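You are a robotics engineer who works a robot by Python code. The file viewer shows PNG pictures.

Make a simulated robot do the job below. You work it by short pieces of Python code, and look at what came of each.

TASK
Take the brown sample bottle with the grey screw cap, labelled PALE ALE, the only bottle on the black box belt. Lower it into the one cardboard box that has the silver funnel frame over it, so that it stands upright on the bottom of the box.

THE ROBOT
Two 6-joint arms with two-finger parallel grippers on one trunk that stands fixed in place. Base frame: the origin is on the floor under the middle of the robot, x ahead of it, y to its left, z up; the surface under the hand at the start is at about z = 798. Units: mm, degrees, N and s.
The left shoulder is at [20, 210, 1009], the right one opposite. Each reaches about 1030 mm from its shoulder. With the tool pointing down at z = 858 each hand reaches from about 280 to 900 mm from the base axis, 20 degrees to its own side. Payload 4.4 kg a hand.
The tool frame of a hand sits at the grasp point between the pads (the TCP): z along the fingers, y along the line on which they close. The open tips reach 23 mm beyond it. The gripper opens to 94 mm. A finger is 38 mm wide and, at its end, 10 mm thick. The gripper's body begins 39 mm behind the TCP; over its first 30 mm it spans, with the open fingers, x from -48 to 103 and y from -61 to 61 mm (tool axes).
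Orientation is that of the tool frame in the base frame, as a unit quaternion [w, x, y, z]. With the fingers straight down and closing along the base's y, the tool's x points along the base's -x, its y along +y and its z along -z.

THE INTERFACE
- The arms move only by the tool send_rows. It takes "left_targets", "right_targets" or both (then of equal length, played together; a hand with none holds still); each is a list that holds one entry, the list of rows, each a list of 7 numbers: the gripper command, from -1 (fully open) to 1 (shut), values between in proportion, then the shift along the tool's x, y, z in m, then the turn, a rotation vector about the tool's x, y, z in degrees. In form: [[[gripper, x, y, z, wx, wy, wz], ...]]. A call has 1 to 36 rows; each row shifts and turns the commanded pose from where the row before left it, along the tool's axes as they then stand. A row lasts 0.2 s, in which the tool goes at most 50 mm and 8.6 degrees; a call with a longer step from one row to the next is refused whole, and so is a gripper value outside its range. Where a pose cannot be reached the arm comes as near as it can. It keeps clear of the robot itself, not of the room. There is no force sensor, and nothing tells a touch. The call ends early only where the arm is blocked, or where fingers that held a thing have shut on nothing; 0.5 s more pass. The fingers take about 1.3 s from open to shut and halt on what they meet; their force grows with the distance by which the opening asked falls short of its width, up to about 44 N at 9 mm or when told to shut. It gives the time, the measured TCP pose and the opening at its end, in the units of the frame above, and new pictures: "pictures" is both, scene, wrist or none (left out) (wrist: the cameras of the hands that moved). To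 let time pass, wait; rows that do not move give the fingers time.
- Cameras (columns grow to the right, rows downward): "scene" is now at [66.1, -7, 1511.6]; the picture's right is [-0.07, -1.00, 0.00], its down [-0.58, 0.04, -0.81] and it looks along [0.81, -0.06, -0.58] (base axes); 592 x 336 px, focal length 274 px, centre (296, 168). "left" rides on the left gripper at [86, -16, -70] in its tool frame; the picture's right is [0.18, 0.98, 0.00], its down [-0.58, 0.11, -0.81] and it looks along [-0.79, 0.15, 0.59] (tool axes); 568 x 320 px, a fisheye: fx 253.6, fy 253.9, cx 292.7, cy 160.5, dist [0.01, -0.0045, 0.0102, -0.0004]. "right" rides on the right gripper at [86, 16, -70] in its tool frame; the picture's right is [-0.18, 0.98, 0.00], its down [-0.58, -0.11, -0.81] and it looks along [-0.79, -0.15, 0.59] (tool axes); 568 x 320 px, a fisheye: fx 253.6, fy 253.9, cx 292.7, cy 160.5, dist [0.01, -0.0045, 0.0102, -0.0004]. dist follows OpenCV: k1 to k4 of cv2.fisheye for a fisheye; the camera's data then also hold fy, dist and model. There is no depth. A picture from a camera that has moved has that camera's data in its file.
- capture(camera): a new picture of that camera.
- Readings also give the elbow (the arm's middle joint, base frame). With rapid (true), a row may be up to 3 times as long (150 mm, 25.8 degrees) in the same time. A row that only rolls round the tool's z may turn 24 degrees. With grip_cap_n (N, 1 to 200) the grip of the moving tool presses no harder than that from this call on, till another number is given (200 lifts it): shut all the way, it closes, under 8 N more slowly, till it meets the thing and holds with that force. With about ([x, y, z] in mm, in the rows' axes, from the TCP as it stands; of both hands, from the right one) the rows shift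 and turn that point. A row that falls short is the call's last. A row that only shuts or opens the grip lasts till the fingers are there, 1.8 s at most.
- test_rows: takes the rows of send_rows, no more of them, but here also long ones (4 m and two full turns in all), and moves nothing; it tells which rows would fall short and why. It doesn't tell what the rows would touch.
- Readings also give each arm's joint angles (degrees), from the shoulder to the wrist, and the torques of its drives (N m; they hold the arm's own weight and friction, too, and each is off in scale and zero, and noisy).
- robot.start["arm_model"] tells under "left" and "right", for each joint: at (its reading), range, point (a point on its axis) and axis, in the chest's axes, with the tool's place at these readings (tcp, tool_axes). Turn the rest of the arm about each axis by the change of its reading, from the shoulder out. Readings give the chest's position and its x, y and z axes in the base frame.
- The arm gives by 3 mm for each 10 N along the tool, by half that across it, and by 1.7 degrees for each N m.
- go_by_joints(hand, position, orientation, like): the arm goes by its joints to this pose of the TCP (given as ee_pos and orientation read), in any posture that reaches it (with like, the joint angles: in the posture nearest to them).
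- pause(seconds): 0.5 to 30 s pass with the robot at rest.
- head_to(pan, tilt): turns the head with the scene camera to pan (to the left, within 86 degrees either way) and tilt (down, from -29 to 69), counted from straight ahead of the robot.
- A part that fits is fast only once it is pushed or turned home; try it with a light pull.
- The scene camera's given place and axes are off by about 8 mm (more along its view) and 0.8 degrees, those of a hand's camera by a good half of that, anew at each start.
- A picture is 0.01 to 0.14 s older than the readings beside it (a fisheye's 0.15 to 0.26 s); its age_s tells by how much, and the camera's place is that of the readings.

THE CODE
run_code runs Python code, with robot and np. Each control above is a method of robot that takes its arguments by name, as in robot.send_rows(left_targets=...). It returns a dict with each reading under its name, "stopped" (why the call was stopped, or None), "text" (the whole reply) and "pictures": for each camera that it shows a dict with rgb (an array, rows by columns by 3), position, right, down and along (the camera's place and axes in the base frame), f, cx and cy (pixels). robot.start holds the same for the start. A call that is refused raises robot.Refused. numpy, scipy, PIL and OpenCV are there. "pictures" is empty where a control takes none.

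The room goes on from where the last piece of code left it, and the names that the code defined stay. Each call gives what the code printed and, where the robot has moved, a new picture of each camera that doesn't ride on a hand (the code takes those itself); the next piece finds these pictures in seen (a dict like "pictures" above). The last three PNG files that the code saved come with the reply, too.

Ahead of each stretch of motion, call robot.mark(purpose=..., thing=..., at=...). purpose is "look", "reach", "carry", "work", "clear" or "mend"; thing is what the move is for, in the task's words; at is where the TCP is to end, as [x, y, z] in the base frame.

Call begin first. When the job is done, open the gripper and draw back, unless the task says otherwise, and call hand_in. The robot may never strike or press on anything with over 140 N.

Request:
begin()

```text
The code runs in /workdir/runs/start0.
t: 0.0
left_ee_pos: [575.9, 304.0, 1151.7]
left_orientation: [0.0, 0.0, 1.0, 0.0]
left_finger_gap: 94.2
left_joint angles: [-8.9, 18.8, 0.0, 96.2, -21.2, 69.5, 17.2]
left_joint torques: [-6.16, -18.61, -0.23, -5.67, -1.64, -0.21, 0.27]
left_elbow: [206.2, 327.5, 1421.1]
right_ee_pos: [663.2, -220.7, 1130.7]
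right_orientation: [0.0, 0.0, 1.0, 0.0]
right_finger_gap: 93.9
right_joint angles: [-14.0, 31.8, 0.0, 82.3, -20.5, 72.1, 21.4]
right_joint torques: [-9.9, -23.64, -1.27, -9.22, -1.22, 0.33, 0.09]
right_elbow: [294.1, -272.8, 1387.2]
chest position: [0.1, 0.2, 1009.0]
chest axes: [[1.0, 0.0, 0.0], [0.0, 1.0, 0.0], [0.0, 0.0, 1.0]]
head pan, tilt: [-4.2, 35.5]
at 0 s; pictures: scene
```

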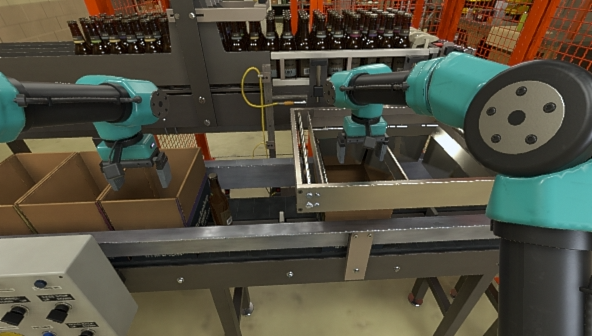

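```python
from PIL import Image
import cv2, json
print(robot.start.keys())
print(robot.start['arm_model'])
def save(p,name,s=2,crop=None):
    im=p['rgb']
    if crop: im=im[crop[1]:crop[3],crop[0]:crop[2]]
    Image.fromarray(im).resize((im.shape[1]*s,im.shape[0]*s),Image.LANCZOS).save(name)
P0={}
for c in ['scene','left','right']:
    r=robot.capture(camera=c)
    p=r['pictures'][c];P0[c]=p
    print(c,{k:v for k,v in p.items() if k!='rgb'})
    save(p,c+'.png',3)
```

```text
dict_keys(['stopped', 'text', 't', 'left_ee_pos', 'left_orientation', 'left_finger_gap', 'left_joint angles', 'left_joint torques', 'left_elbow', 'right_ee_pos', 'right_orientation', 'right_finger_gap', 'right_joint angles', 'right_joint torques', 'right_elbow', 'chest position', 'chest axes', 'head pan, tilt', 'pictures', 'arm_model'])
{'left': {'at': [-8.92, 18.81, 0.0, 96.24, -21.18, 69.49, 17.18], 'range': [[-129.0, 129.0], [-84.0, 118.0], [0.0, 0.0], [2.0, 147.0], [-164.0, 164.0], [-115.0, 115.0], [-172.0, 172.0]], 'point': [[20.0, 148.4, -167.7], [20.0, 209.6, 0.0], [64.7, 248.6, 127.1], [207.3, 329.2, 413.5], [330.5, 306.6, 407.9], [576.8, 304.2, 319.8], [576.9, 304.2, 249.8]], 'axis': [[0.0, 0.3429, 0.9394], [0.1551, 0.928, -0.3388], [0.0, 0.0, 0.0], [0.1551, 0.928, -0.3388], [-0.895, 0.2772, 0.3495], [0.2958, 0.9553, -0.0002], [-0.0009, 0.0005, 1.0]], 'slides': [False, False, False, False, False, False, False], 'tcp': [577.0, 304.2, 142.8], 'tool_axes': [[-1.0, 0.0004, -0.0009], [0.0004, 1.0, -0.0005], [0.0009, -0.0005, -1.0]]}, 'right': {'at': [-14.02, 31.81, 0.0, 82.28, -20.46, 72.09, 21.43], 'range': [[-129.0, 129.0], [-84.0, 118.0], [0.0, 0.0], [2.0, 147.0], [-164.0, 164.0], [-115.0, 115.0], [-172.0, 172.0]], 'point': [[20.0, -148.4, -167.7], [20.0, -209.6, 0.0], [91.7, -233.7, 118.1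], [292.9, -274.5, 376.3], [414.2, -242.3, 376.4], [663.1, -220.5, 299.0], [663.1, -220.5, 229.0]], 'axis': [[0.0, 0.3429, -0.9394], [-0.2422, 0.9114, 0.3327], [0.0, 0.0, 0.0], [-0.2422, 0.9114, 0.3327], [0.8857, 0.3477, -0.3076], [-0.3654, 0.9309, 0.0], [0.0, 0.0, -1.0]], 'slides': [False, False, False, False, False, False, False], 'tcp': [663.1, -220.5, 122.0], 'tool_axes': [[-1.0, 0.0001, 0.0], [0.0001, 1.0, 0.0], [0.0, 0.0, -1.0]]}}
scene {'position': array([  66.1,   -7. , 1511.6]), 'right': array([-0.0731, -0.9973,  0.    ]), 'down': array([-0.5797,  0.0425, -0.8137]), 'along': array([ 0.8116, -0.0594, -0.5812]), 'f': 274.1, 'cx': 296.0, 'cy': 168.0, 'age_s': 0.049}
left {'position': array([ 490.3,  289.6, 1221.1]), 'right': array([-0.1837,  0.983 , -0.0016]), 'down': array([0.5811, 0.1099, 0.8063]), 'along': array([ 0.7928,  0.1472, -0.5914]), 'f': 253.6, 'cx': 292.7, 'cy': 160.5, 'fy': 253.9, 'dist': array([ 0.01  , -0.0045,  0.0102, -0.0004]), 'model': 'fisheye', 'age_s': 0.232}
right {'position': array([ 577.3, -204.7, 1200. ]), 'right': array([1.826e-01, 9.832e-01, 8.000e-04]), 'down': array([ 0.5822, -0.1087,  0.8058]), 'along': array([ 0.7923, -0.1467, -0.5922]), 'f': 253.6, 'cx': 292.7, 'cy': 160.5, 'fy': 253.9, 'dist': array([ 0.01  , -0.0045,  0.0102, -0.0004]), 'model': 'fisheye', 'age_s': 0.199}
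at 0 s; pictures: scene.png, left.png, right.png
```

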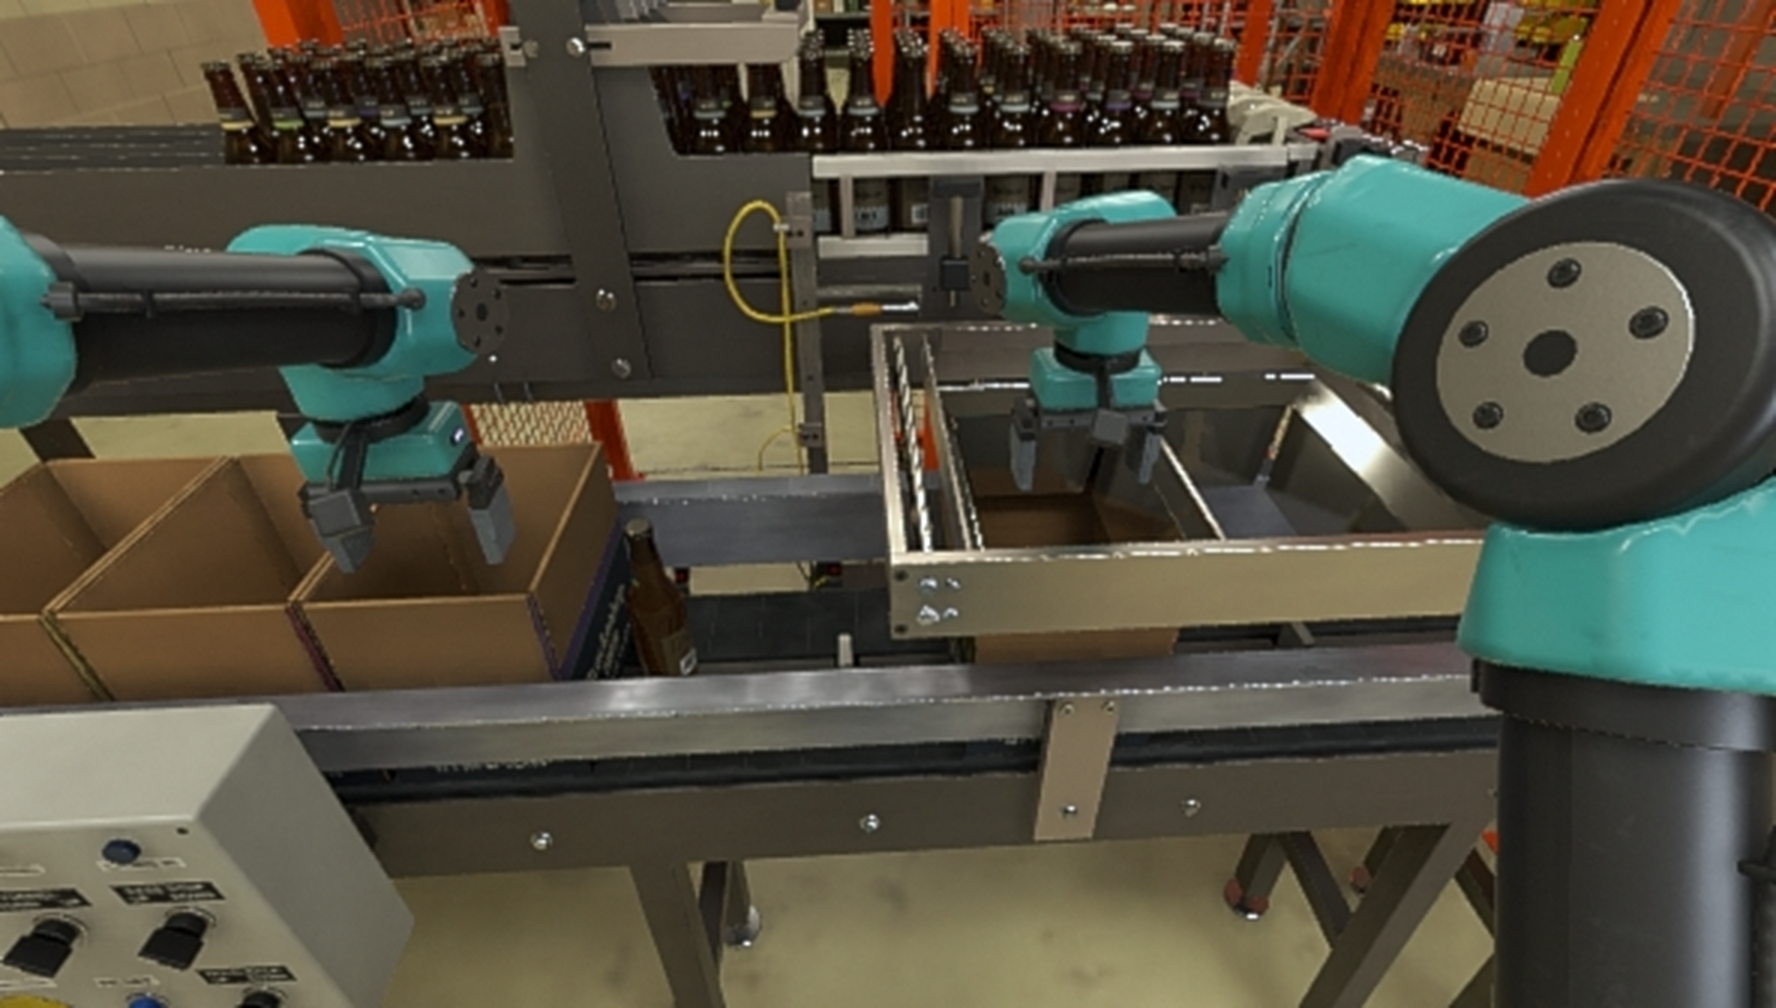

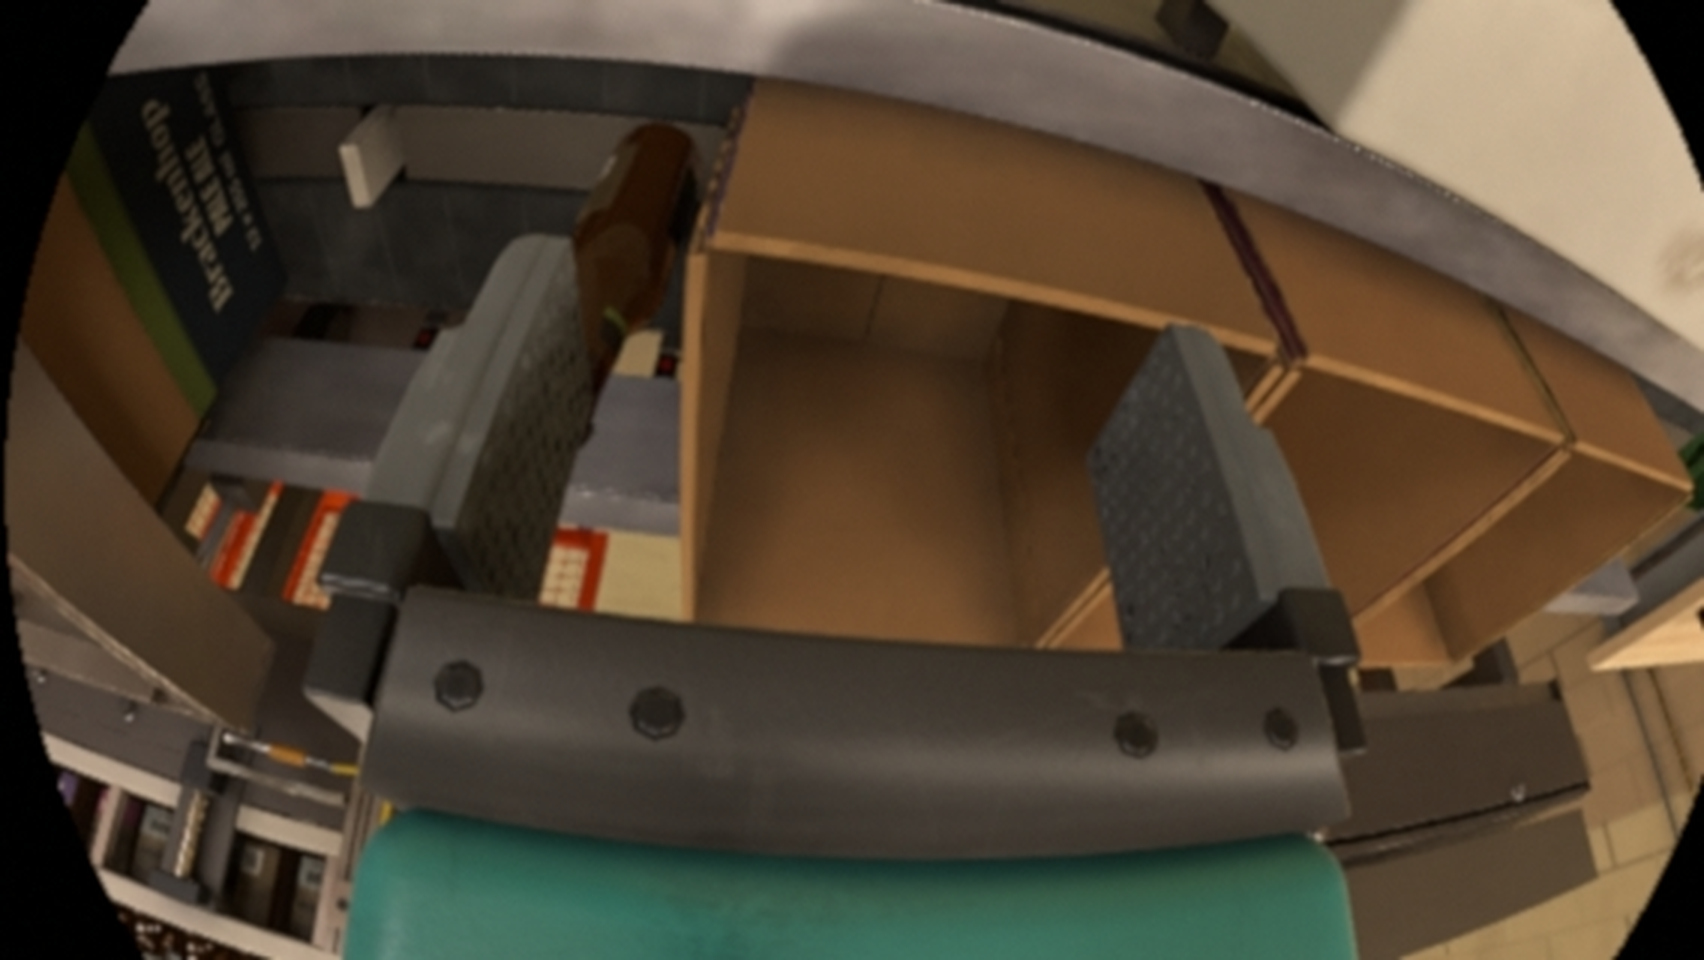

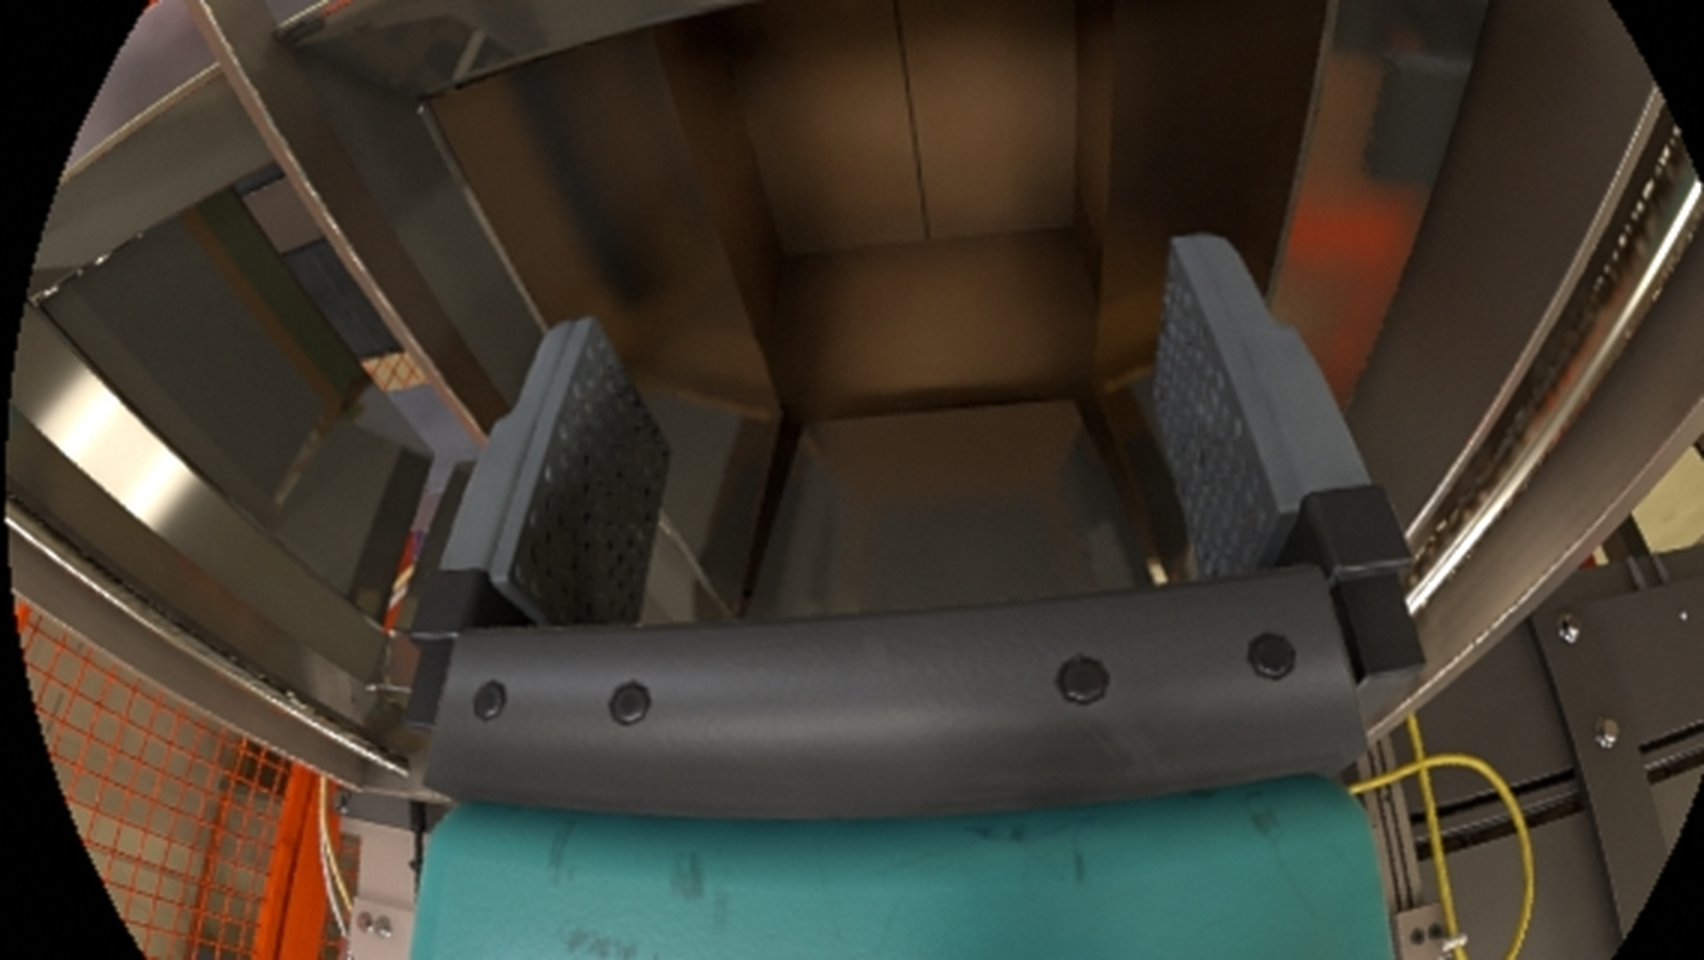

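```python
def ray(p,u,v):
    if p.get('model')=='fisheye':
        K=np.array([[p['f'],0,p['cx']],[0,p['fy'],p['cy']],[0,0,1]])
        xd=(u-p['cx'])/p['f']; yd=(v-p['cy'])/p['fy']; td=np.hypot(xd,yd); k=p['dist']; t=td
        for i in range(20):
            t=td/(1+k[0]*t**2+k[1]*t**4+k[2]*t**6+k[3]*t**8)
        c=np.array([np.sin(t)*xd/max(td,1e-9),np.sin(t)*yd/max(td,1e-9),np.cos(t)])
    else:
        c=np.array([(u-p['cx'])/p['f'],(v-p['cy'])/p['f'],1])
    d=c[0]*np.array(p['right'])+c[1]*np.array(p['down'])+c[2]*np.array(p['along'])
    return np.array(p['position'],float),d/np.linalg.norm(d)
def proj(p,X):
    d=np.array(X,float)-p['position']
    x,y,z=d@p['right'],d@p['down'],d@p['along']
    if p.get('model')=='fisheye':
        r=np.hypot(x,y);t=np.arctan2(r,z);k=p['dist']
        td=t*(1+k[0]*t**2+k[1]*t**4+k[2]*t**6+k[3]*t**8)
        return np.array([p['cx']+p['f']*td*x/r,p['cy']+p['fy']*td*y/r])
    return np.array([p['cx']+p['f']*x/z,p['cy']+p['f']*y/z])
def atz(p,u,v,z):
    o,d=ray(p,u,v);return o+d*(z-o[2])/d[2]
def tri(*obs):
    A=np.zeros((3,3));b=np.zeros(3);R=[]
    for p,u,v in obs:
        o,d=ray(p,u,v);M=np.eye(3)-np.outer(d,d);A+=M;b+=M@o;R.append((o,M))
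    X=np.linalg.solve(A,b)
    return X,[round(float(np.linalg.norm(M@(X-o))),1) for o,M in R]
def zoom(p,name,crop,s=8,gamma=1.0,step=10,pts=None):
    x0,y0,x1,y1=crop
    im=p['rgb'][y0:y1,x0:x1].astype(float)/255
    im=(255*im**gamma).astype(np.uint8)
    im=cv2.resize(im,None,fx=s,fy=s,interpolation=cv2.INTER_CUBIC)
    im=np.ascontiguousarray(im)
    for x in range((x0//step+1)*step,x1,step):
        X=int((x-x0+0.5)*s);cv2.line(im,(X,0),(X,8),(255,255,0),1);cv2.putText(im,str(x),(X-12,22),cv2.FONT_HERSHEY_SIMPLEX,0.4,(255,255,0),1)
    for y in range((y0//step+1)*step,y1,step):
        Y=int((y-y0+0.5)*s);cv2.line(im,(0,Y),(8,Y),(255,255,0),1);cv2.putText(im,str(y),(10,Y+4),cv2.FONT_HERSHEY_SIMPLEX,0.4,(255,255,0),1)
    if pts is not None:
        for X in pts:
            u,v=proj(p,X);cv2.circle(im,(int((u-x0+0.5)*s),int((v-y0+0.5)*s)),2,(0,255,0),-1)
    Image.fromarray(im).save(name)
np.set_printoptions(precision=1,suppress=True)
zoom(P0['scene'],'a.png',(170,140,290,240),10,0.6)
zoom(P0['scene'],'b.png',(280,95,500,235),7,0.7)
zoom(P0['left'],'c.png',(130,20,290,180),7,0.6)
```

```text
at 0 s; pictures: a.png, b.png, c.png
```

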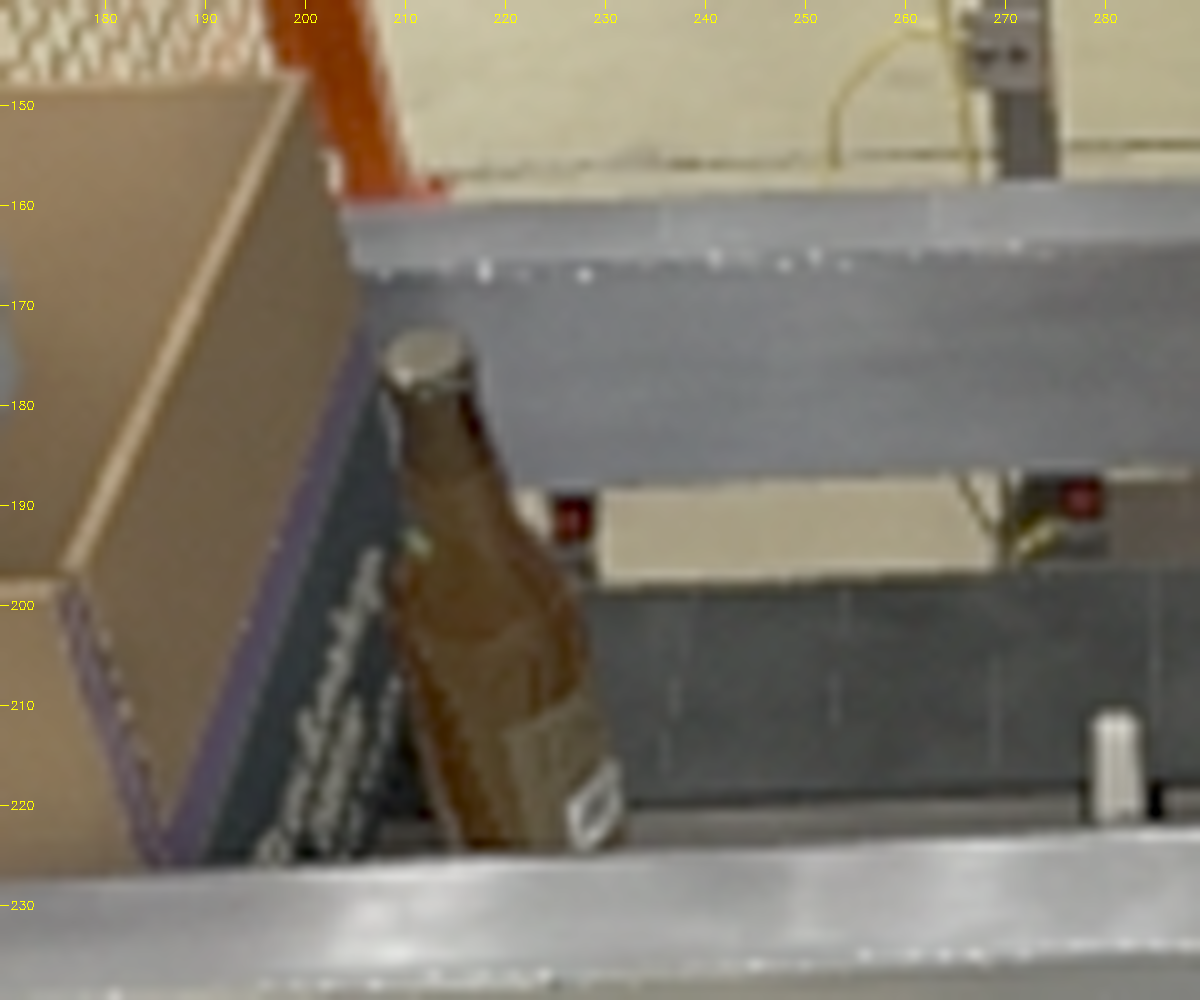

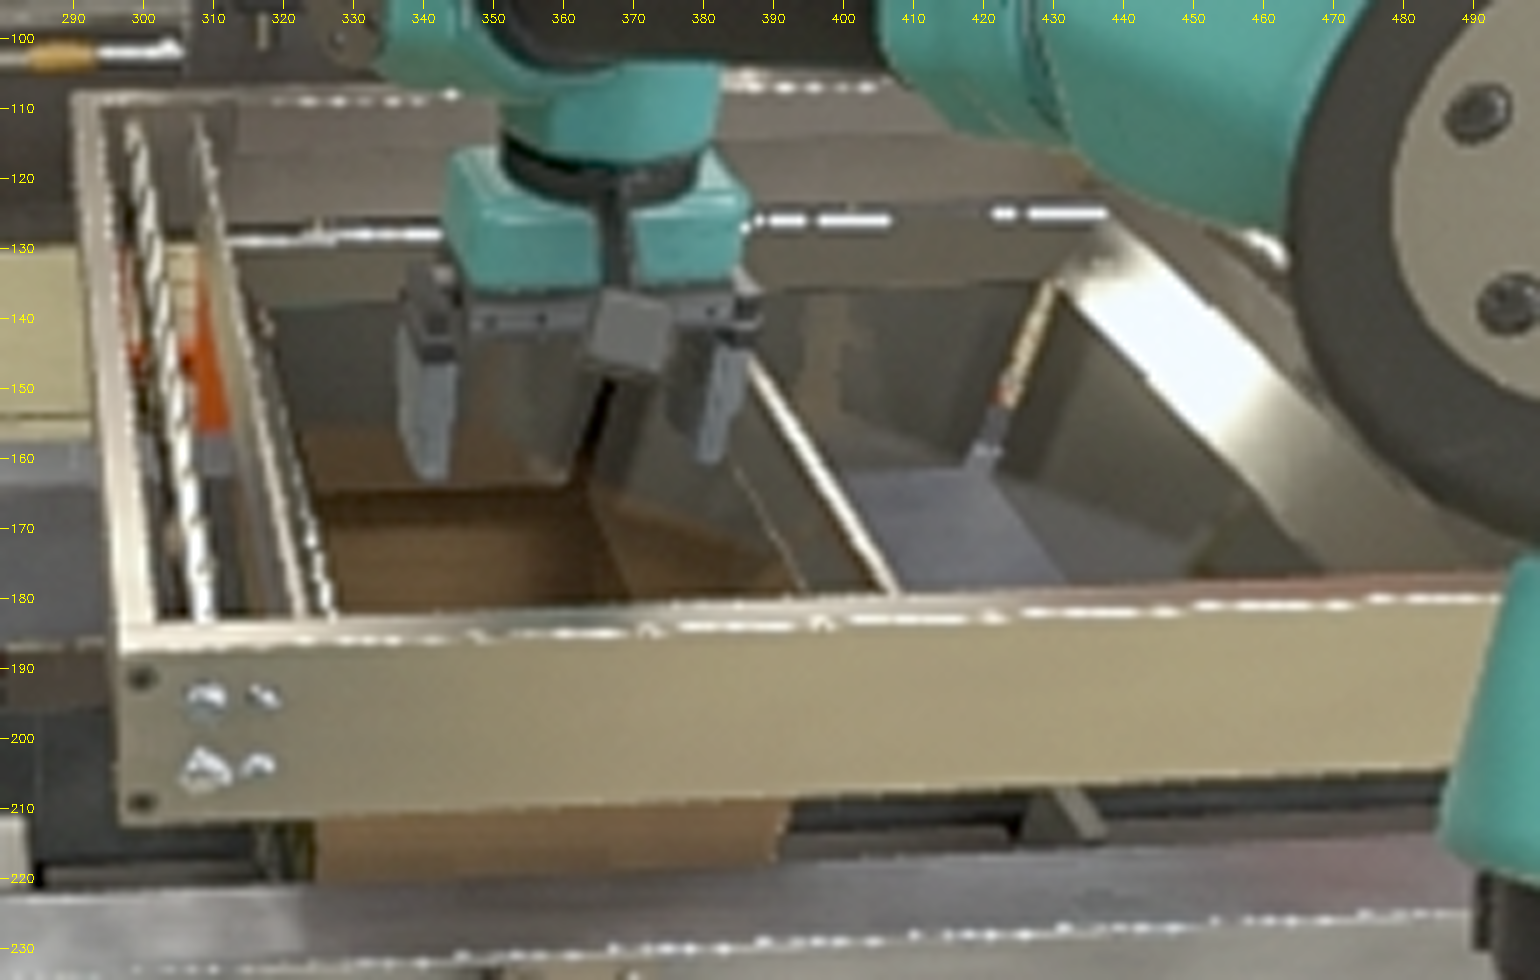

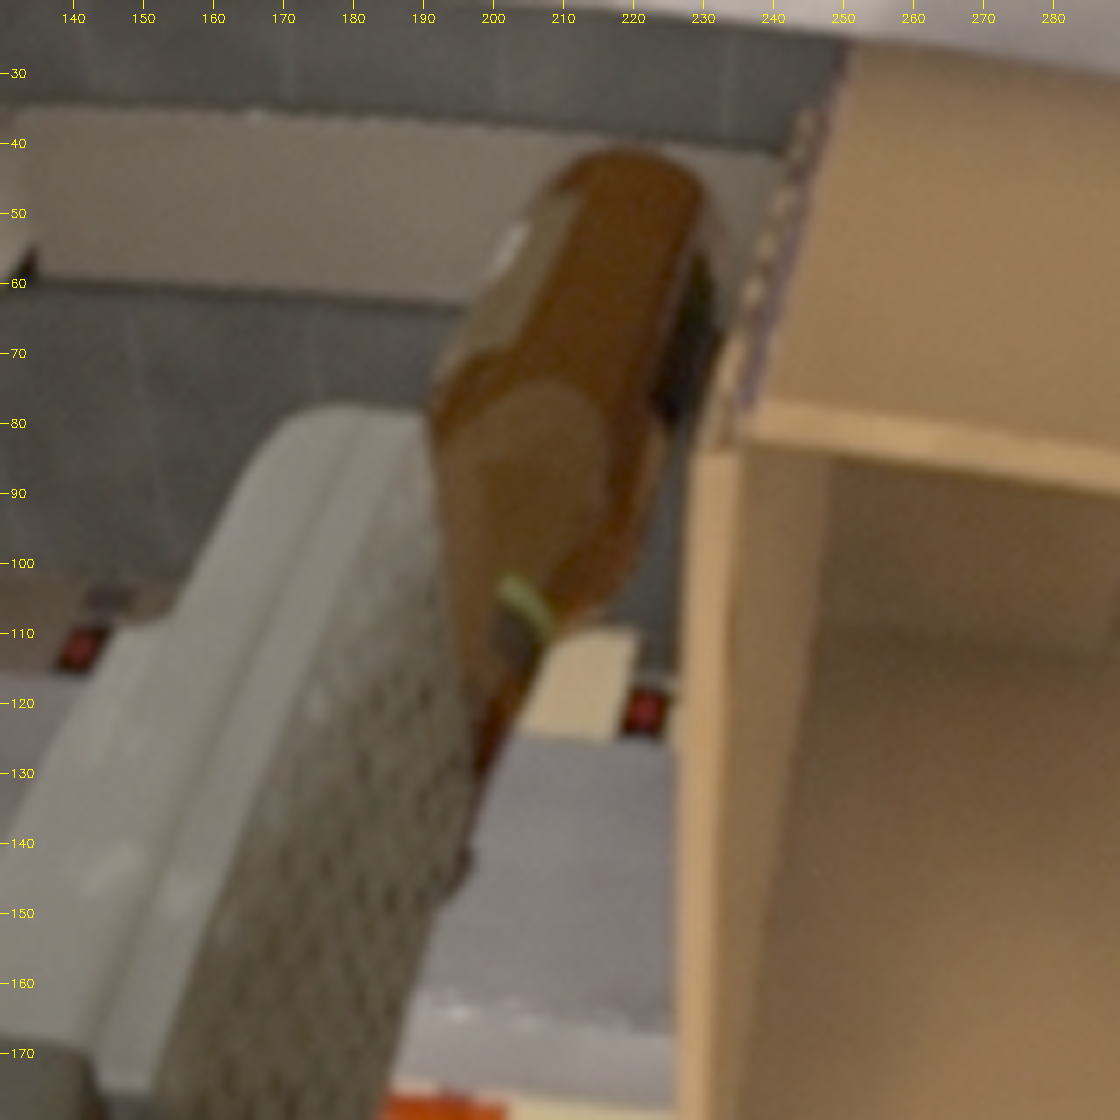

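```python
S,L,Rr=P0['scene'],P0['left'],P0['right']
print('corner',tri((S,175.5,197.5),(L,233,81)))
print('green',tri((S,211.7,194),(L,202,103)))
print('red1',tri((S,226.5,191.5),(L,222,121)))
print('red2',tri((S,277.5,189),(L,141,112.5)))
for z in (1000,1010,1020,1030,1040): print(z,atz(S,212.2,175.2,z),proj(L,atz(S,212.2,175.2,z)))
print(atz(L,219,41,798))
zoom(Rr,'a.png',(0,0,290,280),5,0.55,20)
zoom(Rr,'b.png',(278,0,568,280),5,0.55,20)
zoom(L,'c.png',(0,0,200,300),5,0.6,20)
```

```text
corner (array([ 622.7,  263.4, 1039.8]), [3.9, 3.9])
green (array([730.6, 205.6, 954.8]), [3.8, 3.8])
red1 (array([908.7, 204.2, 814.3]), [4.4, 4.4])
red2 (array([897.6,   4.5, 823. ]), [3.5, 3.5])
1000 [ 761.2  202.4 1000. ] [194.9 138.5]
1010 [ 747.6  198.3 1010. ] [189.1 137.2]
1020 [ 734.   194.2 1020. ] [182.7 135.8]
1030 [ 720.5  190.1 1030. ] [175.7 134.3]
1040 [ 706.9  186.  1040. ] [168.1 132.6]
[719.2 194.3 798. ]
at 0 s; pictures: a.png, b.png, c.png
```

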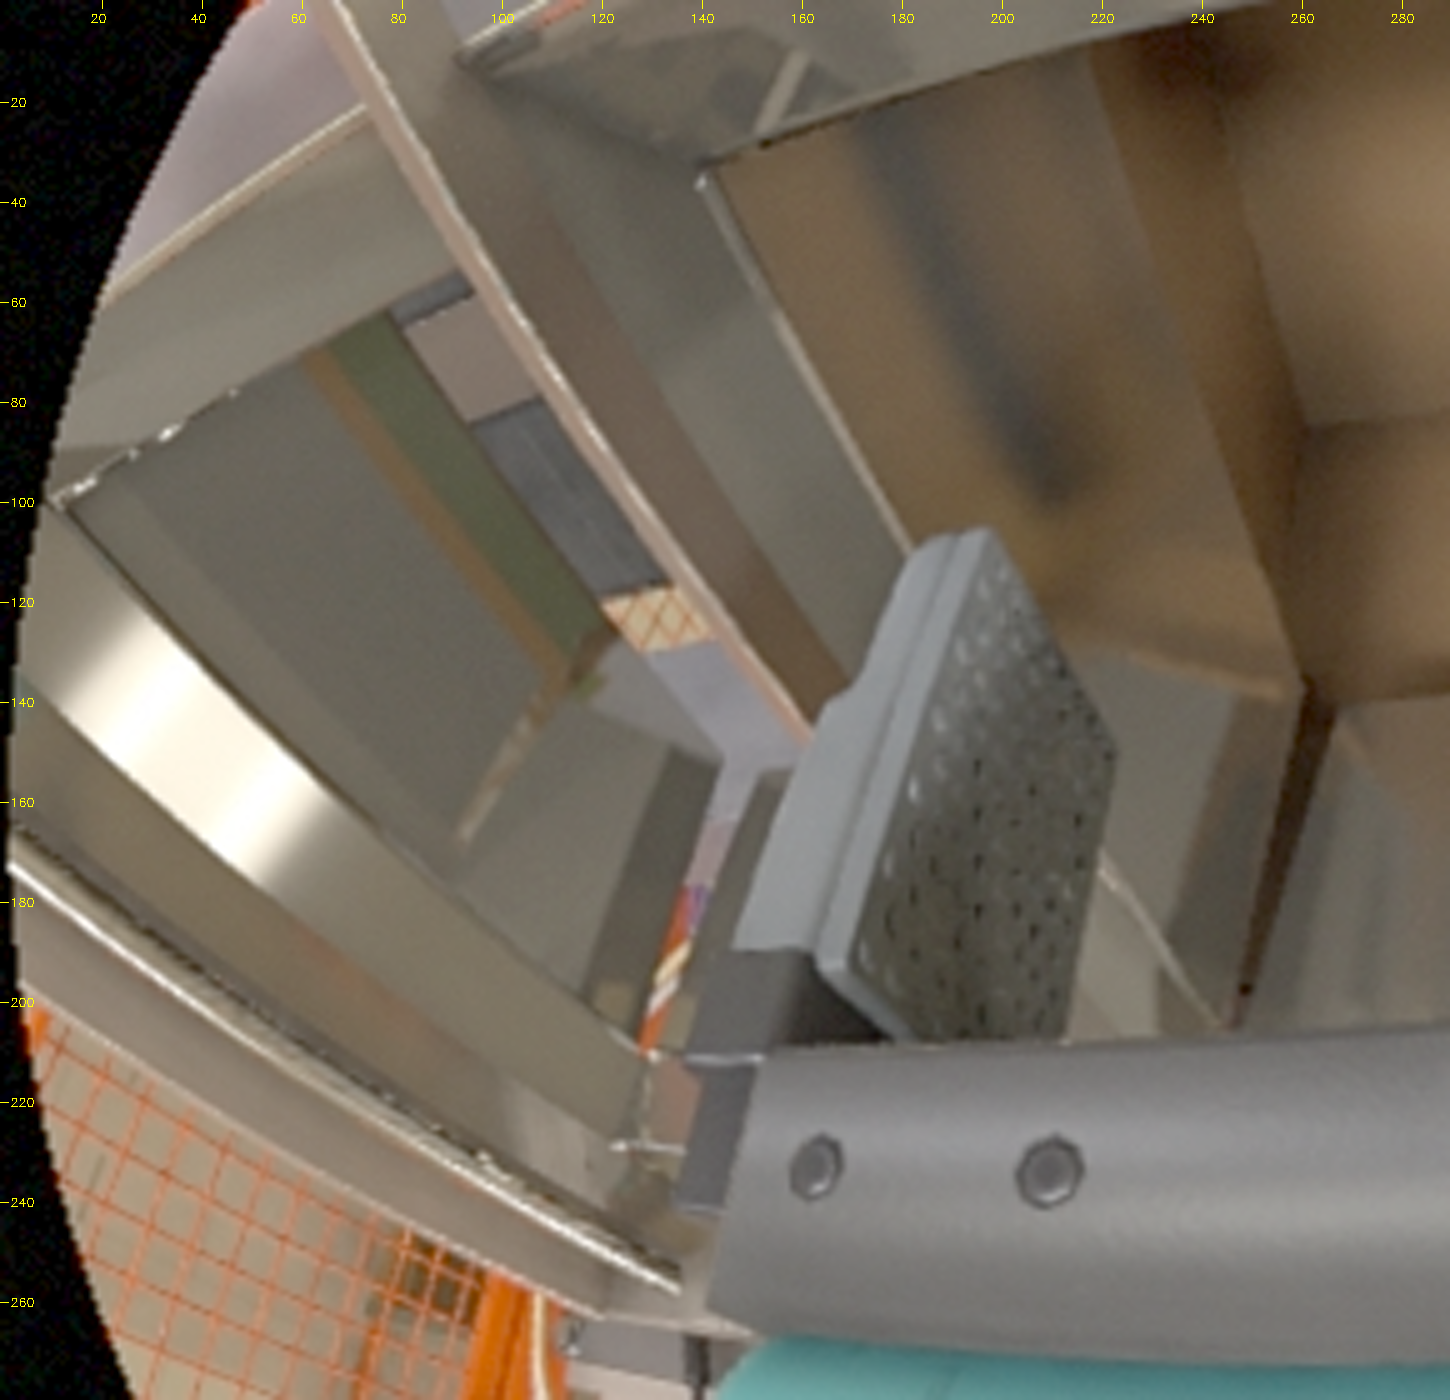

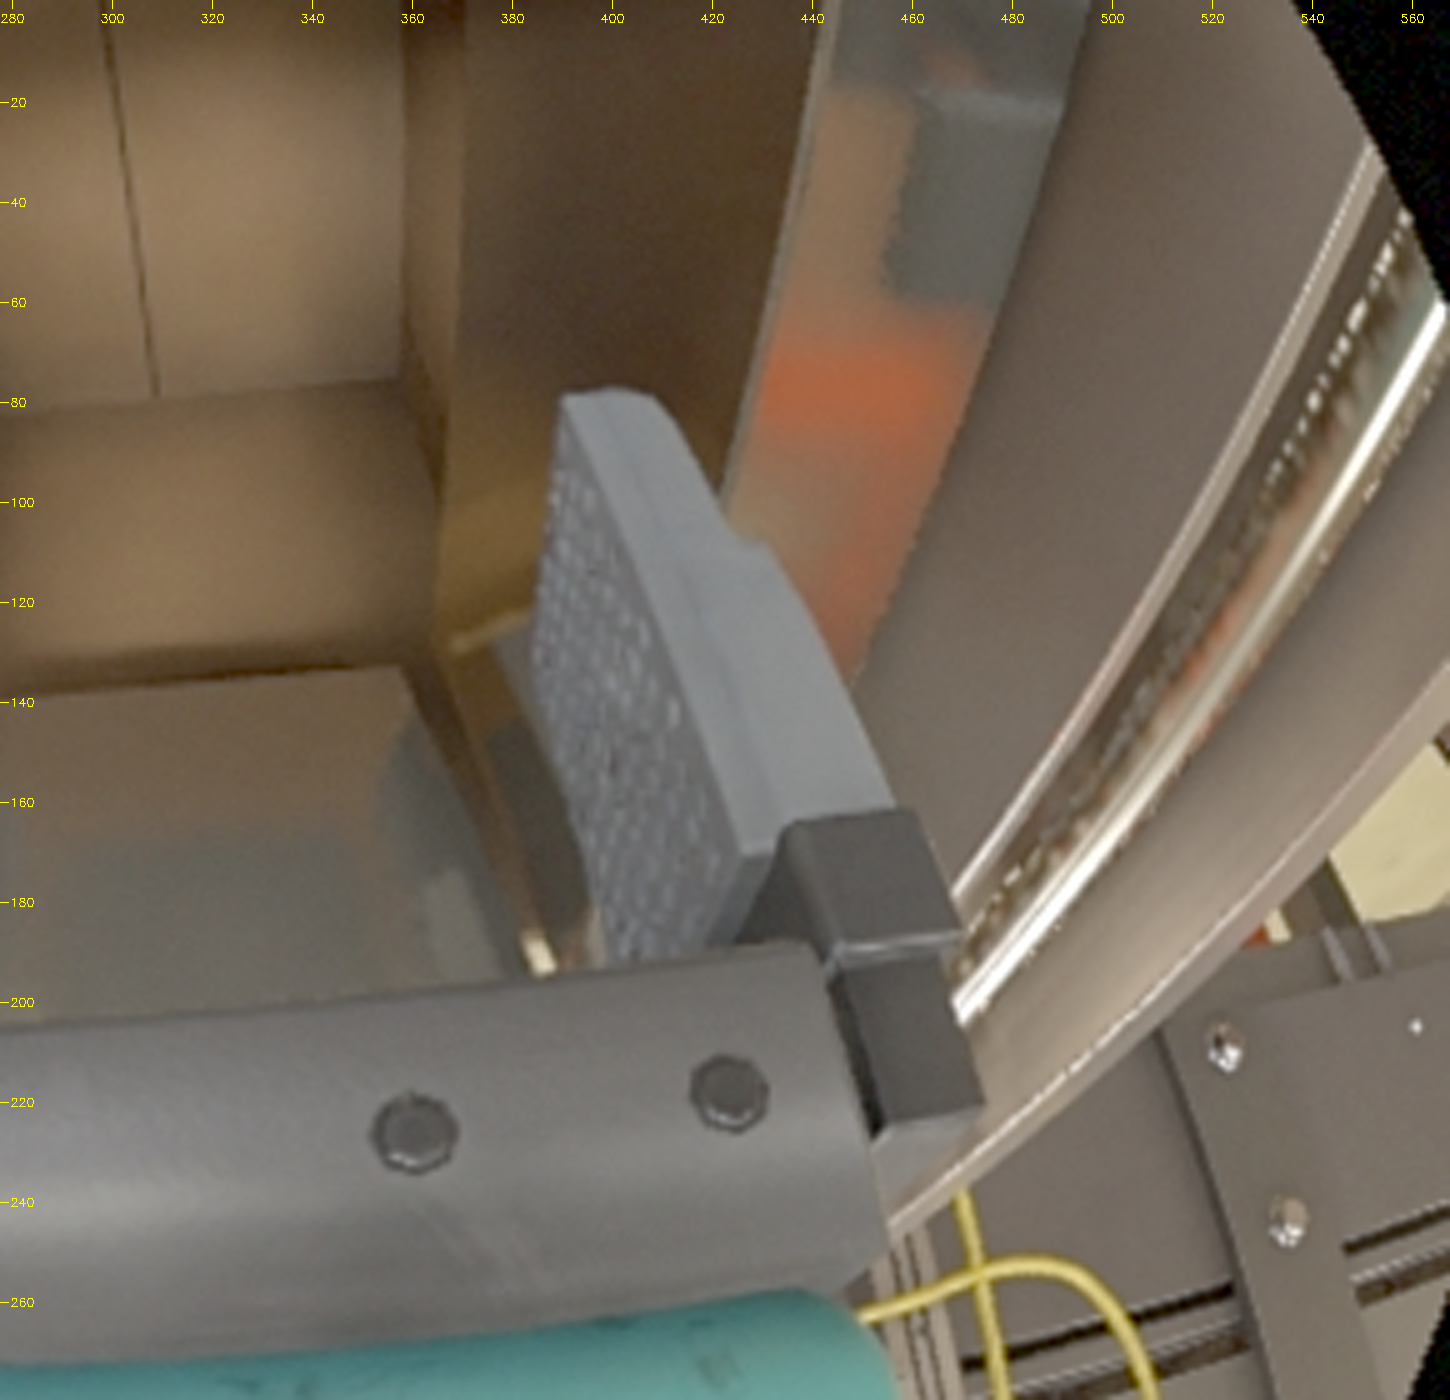

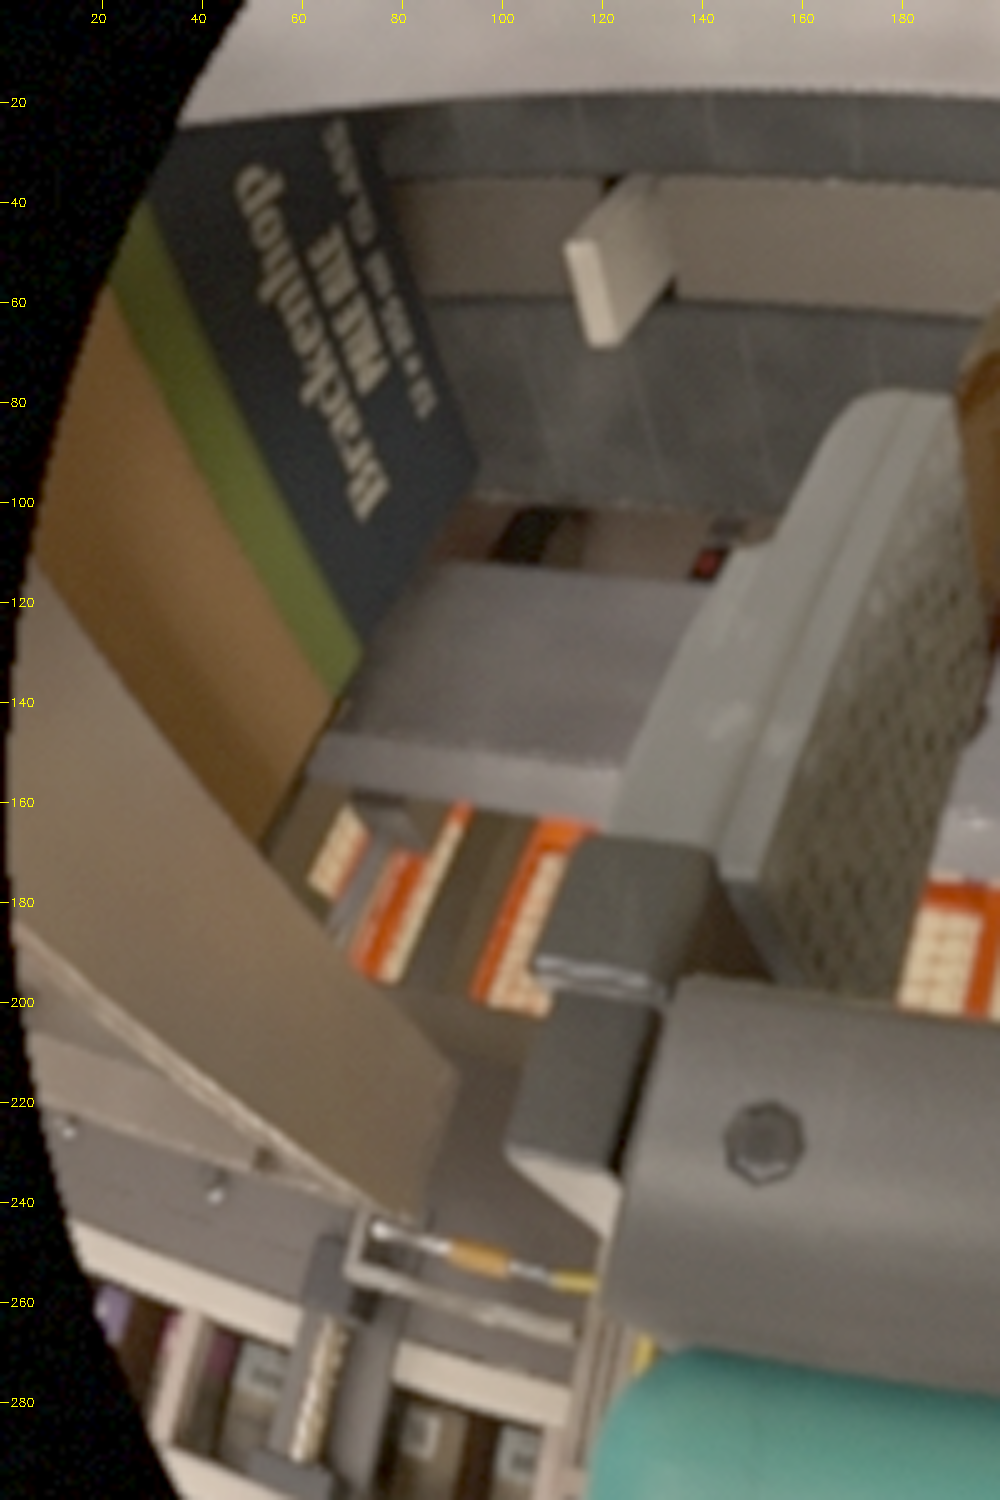

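```python
print('box bottom far', atz(Rr,261,85,802),atz(Rr,357,76,802), 'seam',atz(Rr,309,79,802),atz(Rr,298.5,0,802))
print('flap low far right',tri((S,361,163.5),(Rr,267,141)))
print('frame far left top',tri((S,290.5,108),(L,83,243)))
print('frame far left bottom',tri((S,291.5,129),(L,91,215)))
print('box bottom far left outside',atz(L,95,93,798))
print('sensor orange',tri((S,288,103),(L,95,251)))
print('flap2 low right',tri((S,418,161),(Rr,152,154)))
print('flap2 top right',tri((S,430,135),(Rr,129,210)))
for z in (1150,1160,1170,1180,1190): print(z,atz(S,297,187,z),atz(S,290.5,108,z),atz(S,490,179.5,z),atz(Rr,560,145,z),atz(Rr,460,243,z))
for z in (960,980,1000):print(z,atz(Rr,267,141,z),atz(Rr,358,133.5,z),atz(Rr,260,136,z),atz(Rr,217,10,z),atz(Rr,365,130,z),atz(Rr,371,5,z))
for z in (1060,1080,1100,1120):print(z,atz(Rr,140,34,z),atz(Rr,250,1,z),atz(Rr,246,205,z),atz(Rr,441,2,z),atz(Rr,421,100,z),atz(Rr,386,192,z))
```

```text
box bottom far [ 856.5 -318.6  802. ] [ 866.1 -133.8  802. ] seam [ 859.9 -225.6  802. ] [ 703.1 -218.7  802. ]
flap low far right (array([ 831.5, -288.6,  971.3]), [0.8, 0.8])
frame far left top (array([ 959.7,  -52.3, 1131.4]), [2.9, 2.9])
frame far left bottom (array([ 950.7,  -52.5, 1063.3]), [10.6, 10.6])
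box bottom far left outside [ 870. -141.  798.]
sensor orange (array([1002.2,  -45.5, 1133.1]), [3.5, 3.5])
flap2 low right (array([ 832. , -493.1,  967.3]), [3.3, 3.3])
flap2 top right (array([ 846.4, -517.4, 1063.1]), [2.3, 2.3])
1150 [ 503.4  -41.1 1150. ] [ 909.3  -50.7 1150. ] [ 498.3 -455.7 1150. ] [ 655.2  -90.8 1150. ] [ 792.3  -94.2 1150. ]
1160 [ 491.3  -40.1 1160. ] [ 886.   -49.5 1160. ] [ 486.4 -443.2 1160. ] [ 639.7 -113.5 1160. ] [ 749.3 -116.3 1160. ]
1170 [ 479.2  -39.2 1170. ] [ 862.7  -48.3 1170. ] [ 474.4 -430.8 1170. ] [ 624.1 -136.3 1170. ] [ 706.3 -138.4 1170. ]
1180 [ 467.2  -38.3 1180. ] [ 839.4  -47.1 1180. ] [ 462.5 -418.4 1180. ] [ 608.5 -159.1 1180. ] [ 663.3 -160.5 1180. ]
1190 [ 455.1  -37.3 1190. ] [ 816.1  -45.8 1190. ] [ 450.5 -406.  1190. ] [ 592.9 -181.9 1190. ] [ 620.3 -182.6 1190. ]
960 [ 844.5 -292.1  960. ] [ 851.6 -160.6  960. ] [ 832.  -299.2  960. ] [ 644.8 -291.2  960. ] [ 845.7 -150.6  960. ] [ 666.3 -145.1  960. ]
980 [ 822.3 -284.9  980. ] [ 828.7 -164.3  980. ] [ 810.8 -291.3  980. ] [ 639.2 -284.   980. ] [ 823.4 -155.1  980. ] [ 658.9 -150.1  980. ]
1000 [ 800.  -277.6 1000. ] [ 805.9 -168.  1000. ] [ 789.6 -283.4 1000. ] [ 633.6 -276.8 1000. ] [ 801.  -159.6 1000. ] [ 651.5 -155.1 1000. ]
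1060 [ 614.2 -309.7 1060. ] [ 616.5 -235.5 1060. ] [ 846.7 -314.4 1060. ] [ 627.6 -126.2 1060. ] [ 706.  -128.8 1060. ] [ 847.4 -141.5 1060. ]
1080 [ 609.  -294.7 1080. ] [ 610.9 -231.1 1080. ] [ 808.2 -298.7 1080. ] [ 620.4 -137.4 1080. ] [ 687.6 -139.7 1080. ] [ 808.8 -150.6 1080. ]
1100 [ 603.7 -279.7 1100. ] [ 605.3 -226.7 1100. ] [ 769.7 -283.1 1100. ] [ 613.2 -148.6 1100. ] [ 669.2 -150.5 1100. ] [ 770.2 -159.6 1100. ]
1120 [ 598.4 -264.7 1120. ] [ 599.7 -222.3 1120. ] [ 731.2 -267.4 1120. ] [ 606.  -159.9 1120. ] [ 650.8 -161.3 1120. ] [ 731.6 -168.6 1120. ]
at 0 s; pictures: none, as the robot has not moved
```

```python
robot.mark(purpose='look',thing='room above the silver funnel frame',at=[663,-221,1131])
r=robot.head_to(pan=-4,tilt=19)
S1=r['pictures']['scene']
print({k:v for k,v in S1.items() if k!='rgb'})
save(S1,'a.png',3)
```

```text
{'position': array([  72.9,   -7.1, 1540.8]), 'right': array([-0.1, -1. ,  0. ]), 'down': array([-0.3,  0. , -0.9]), 'along': array([ 0.9, -0.1, -0.3]), 'f': 274.1, 'cx': 296.0, 'cy': 168.0, 'age_s': 0.034}
at 1 s; pictures: scene, a.png
```

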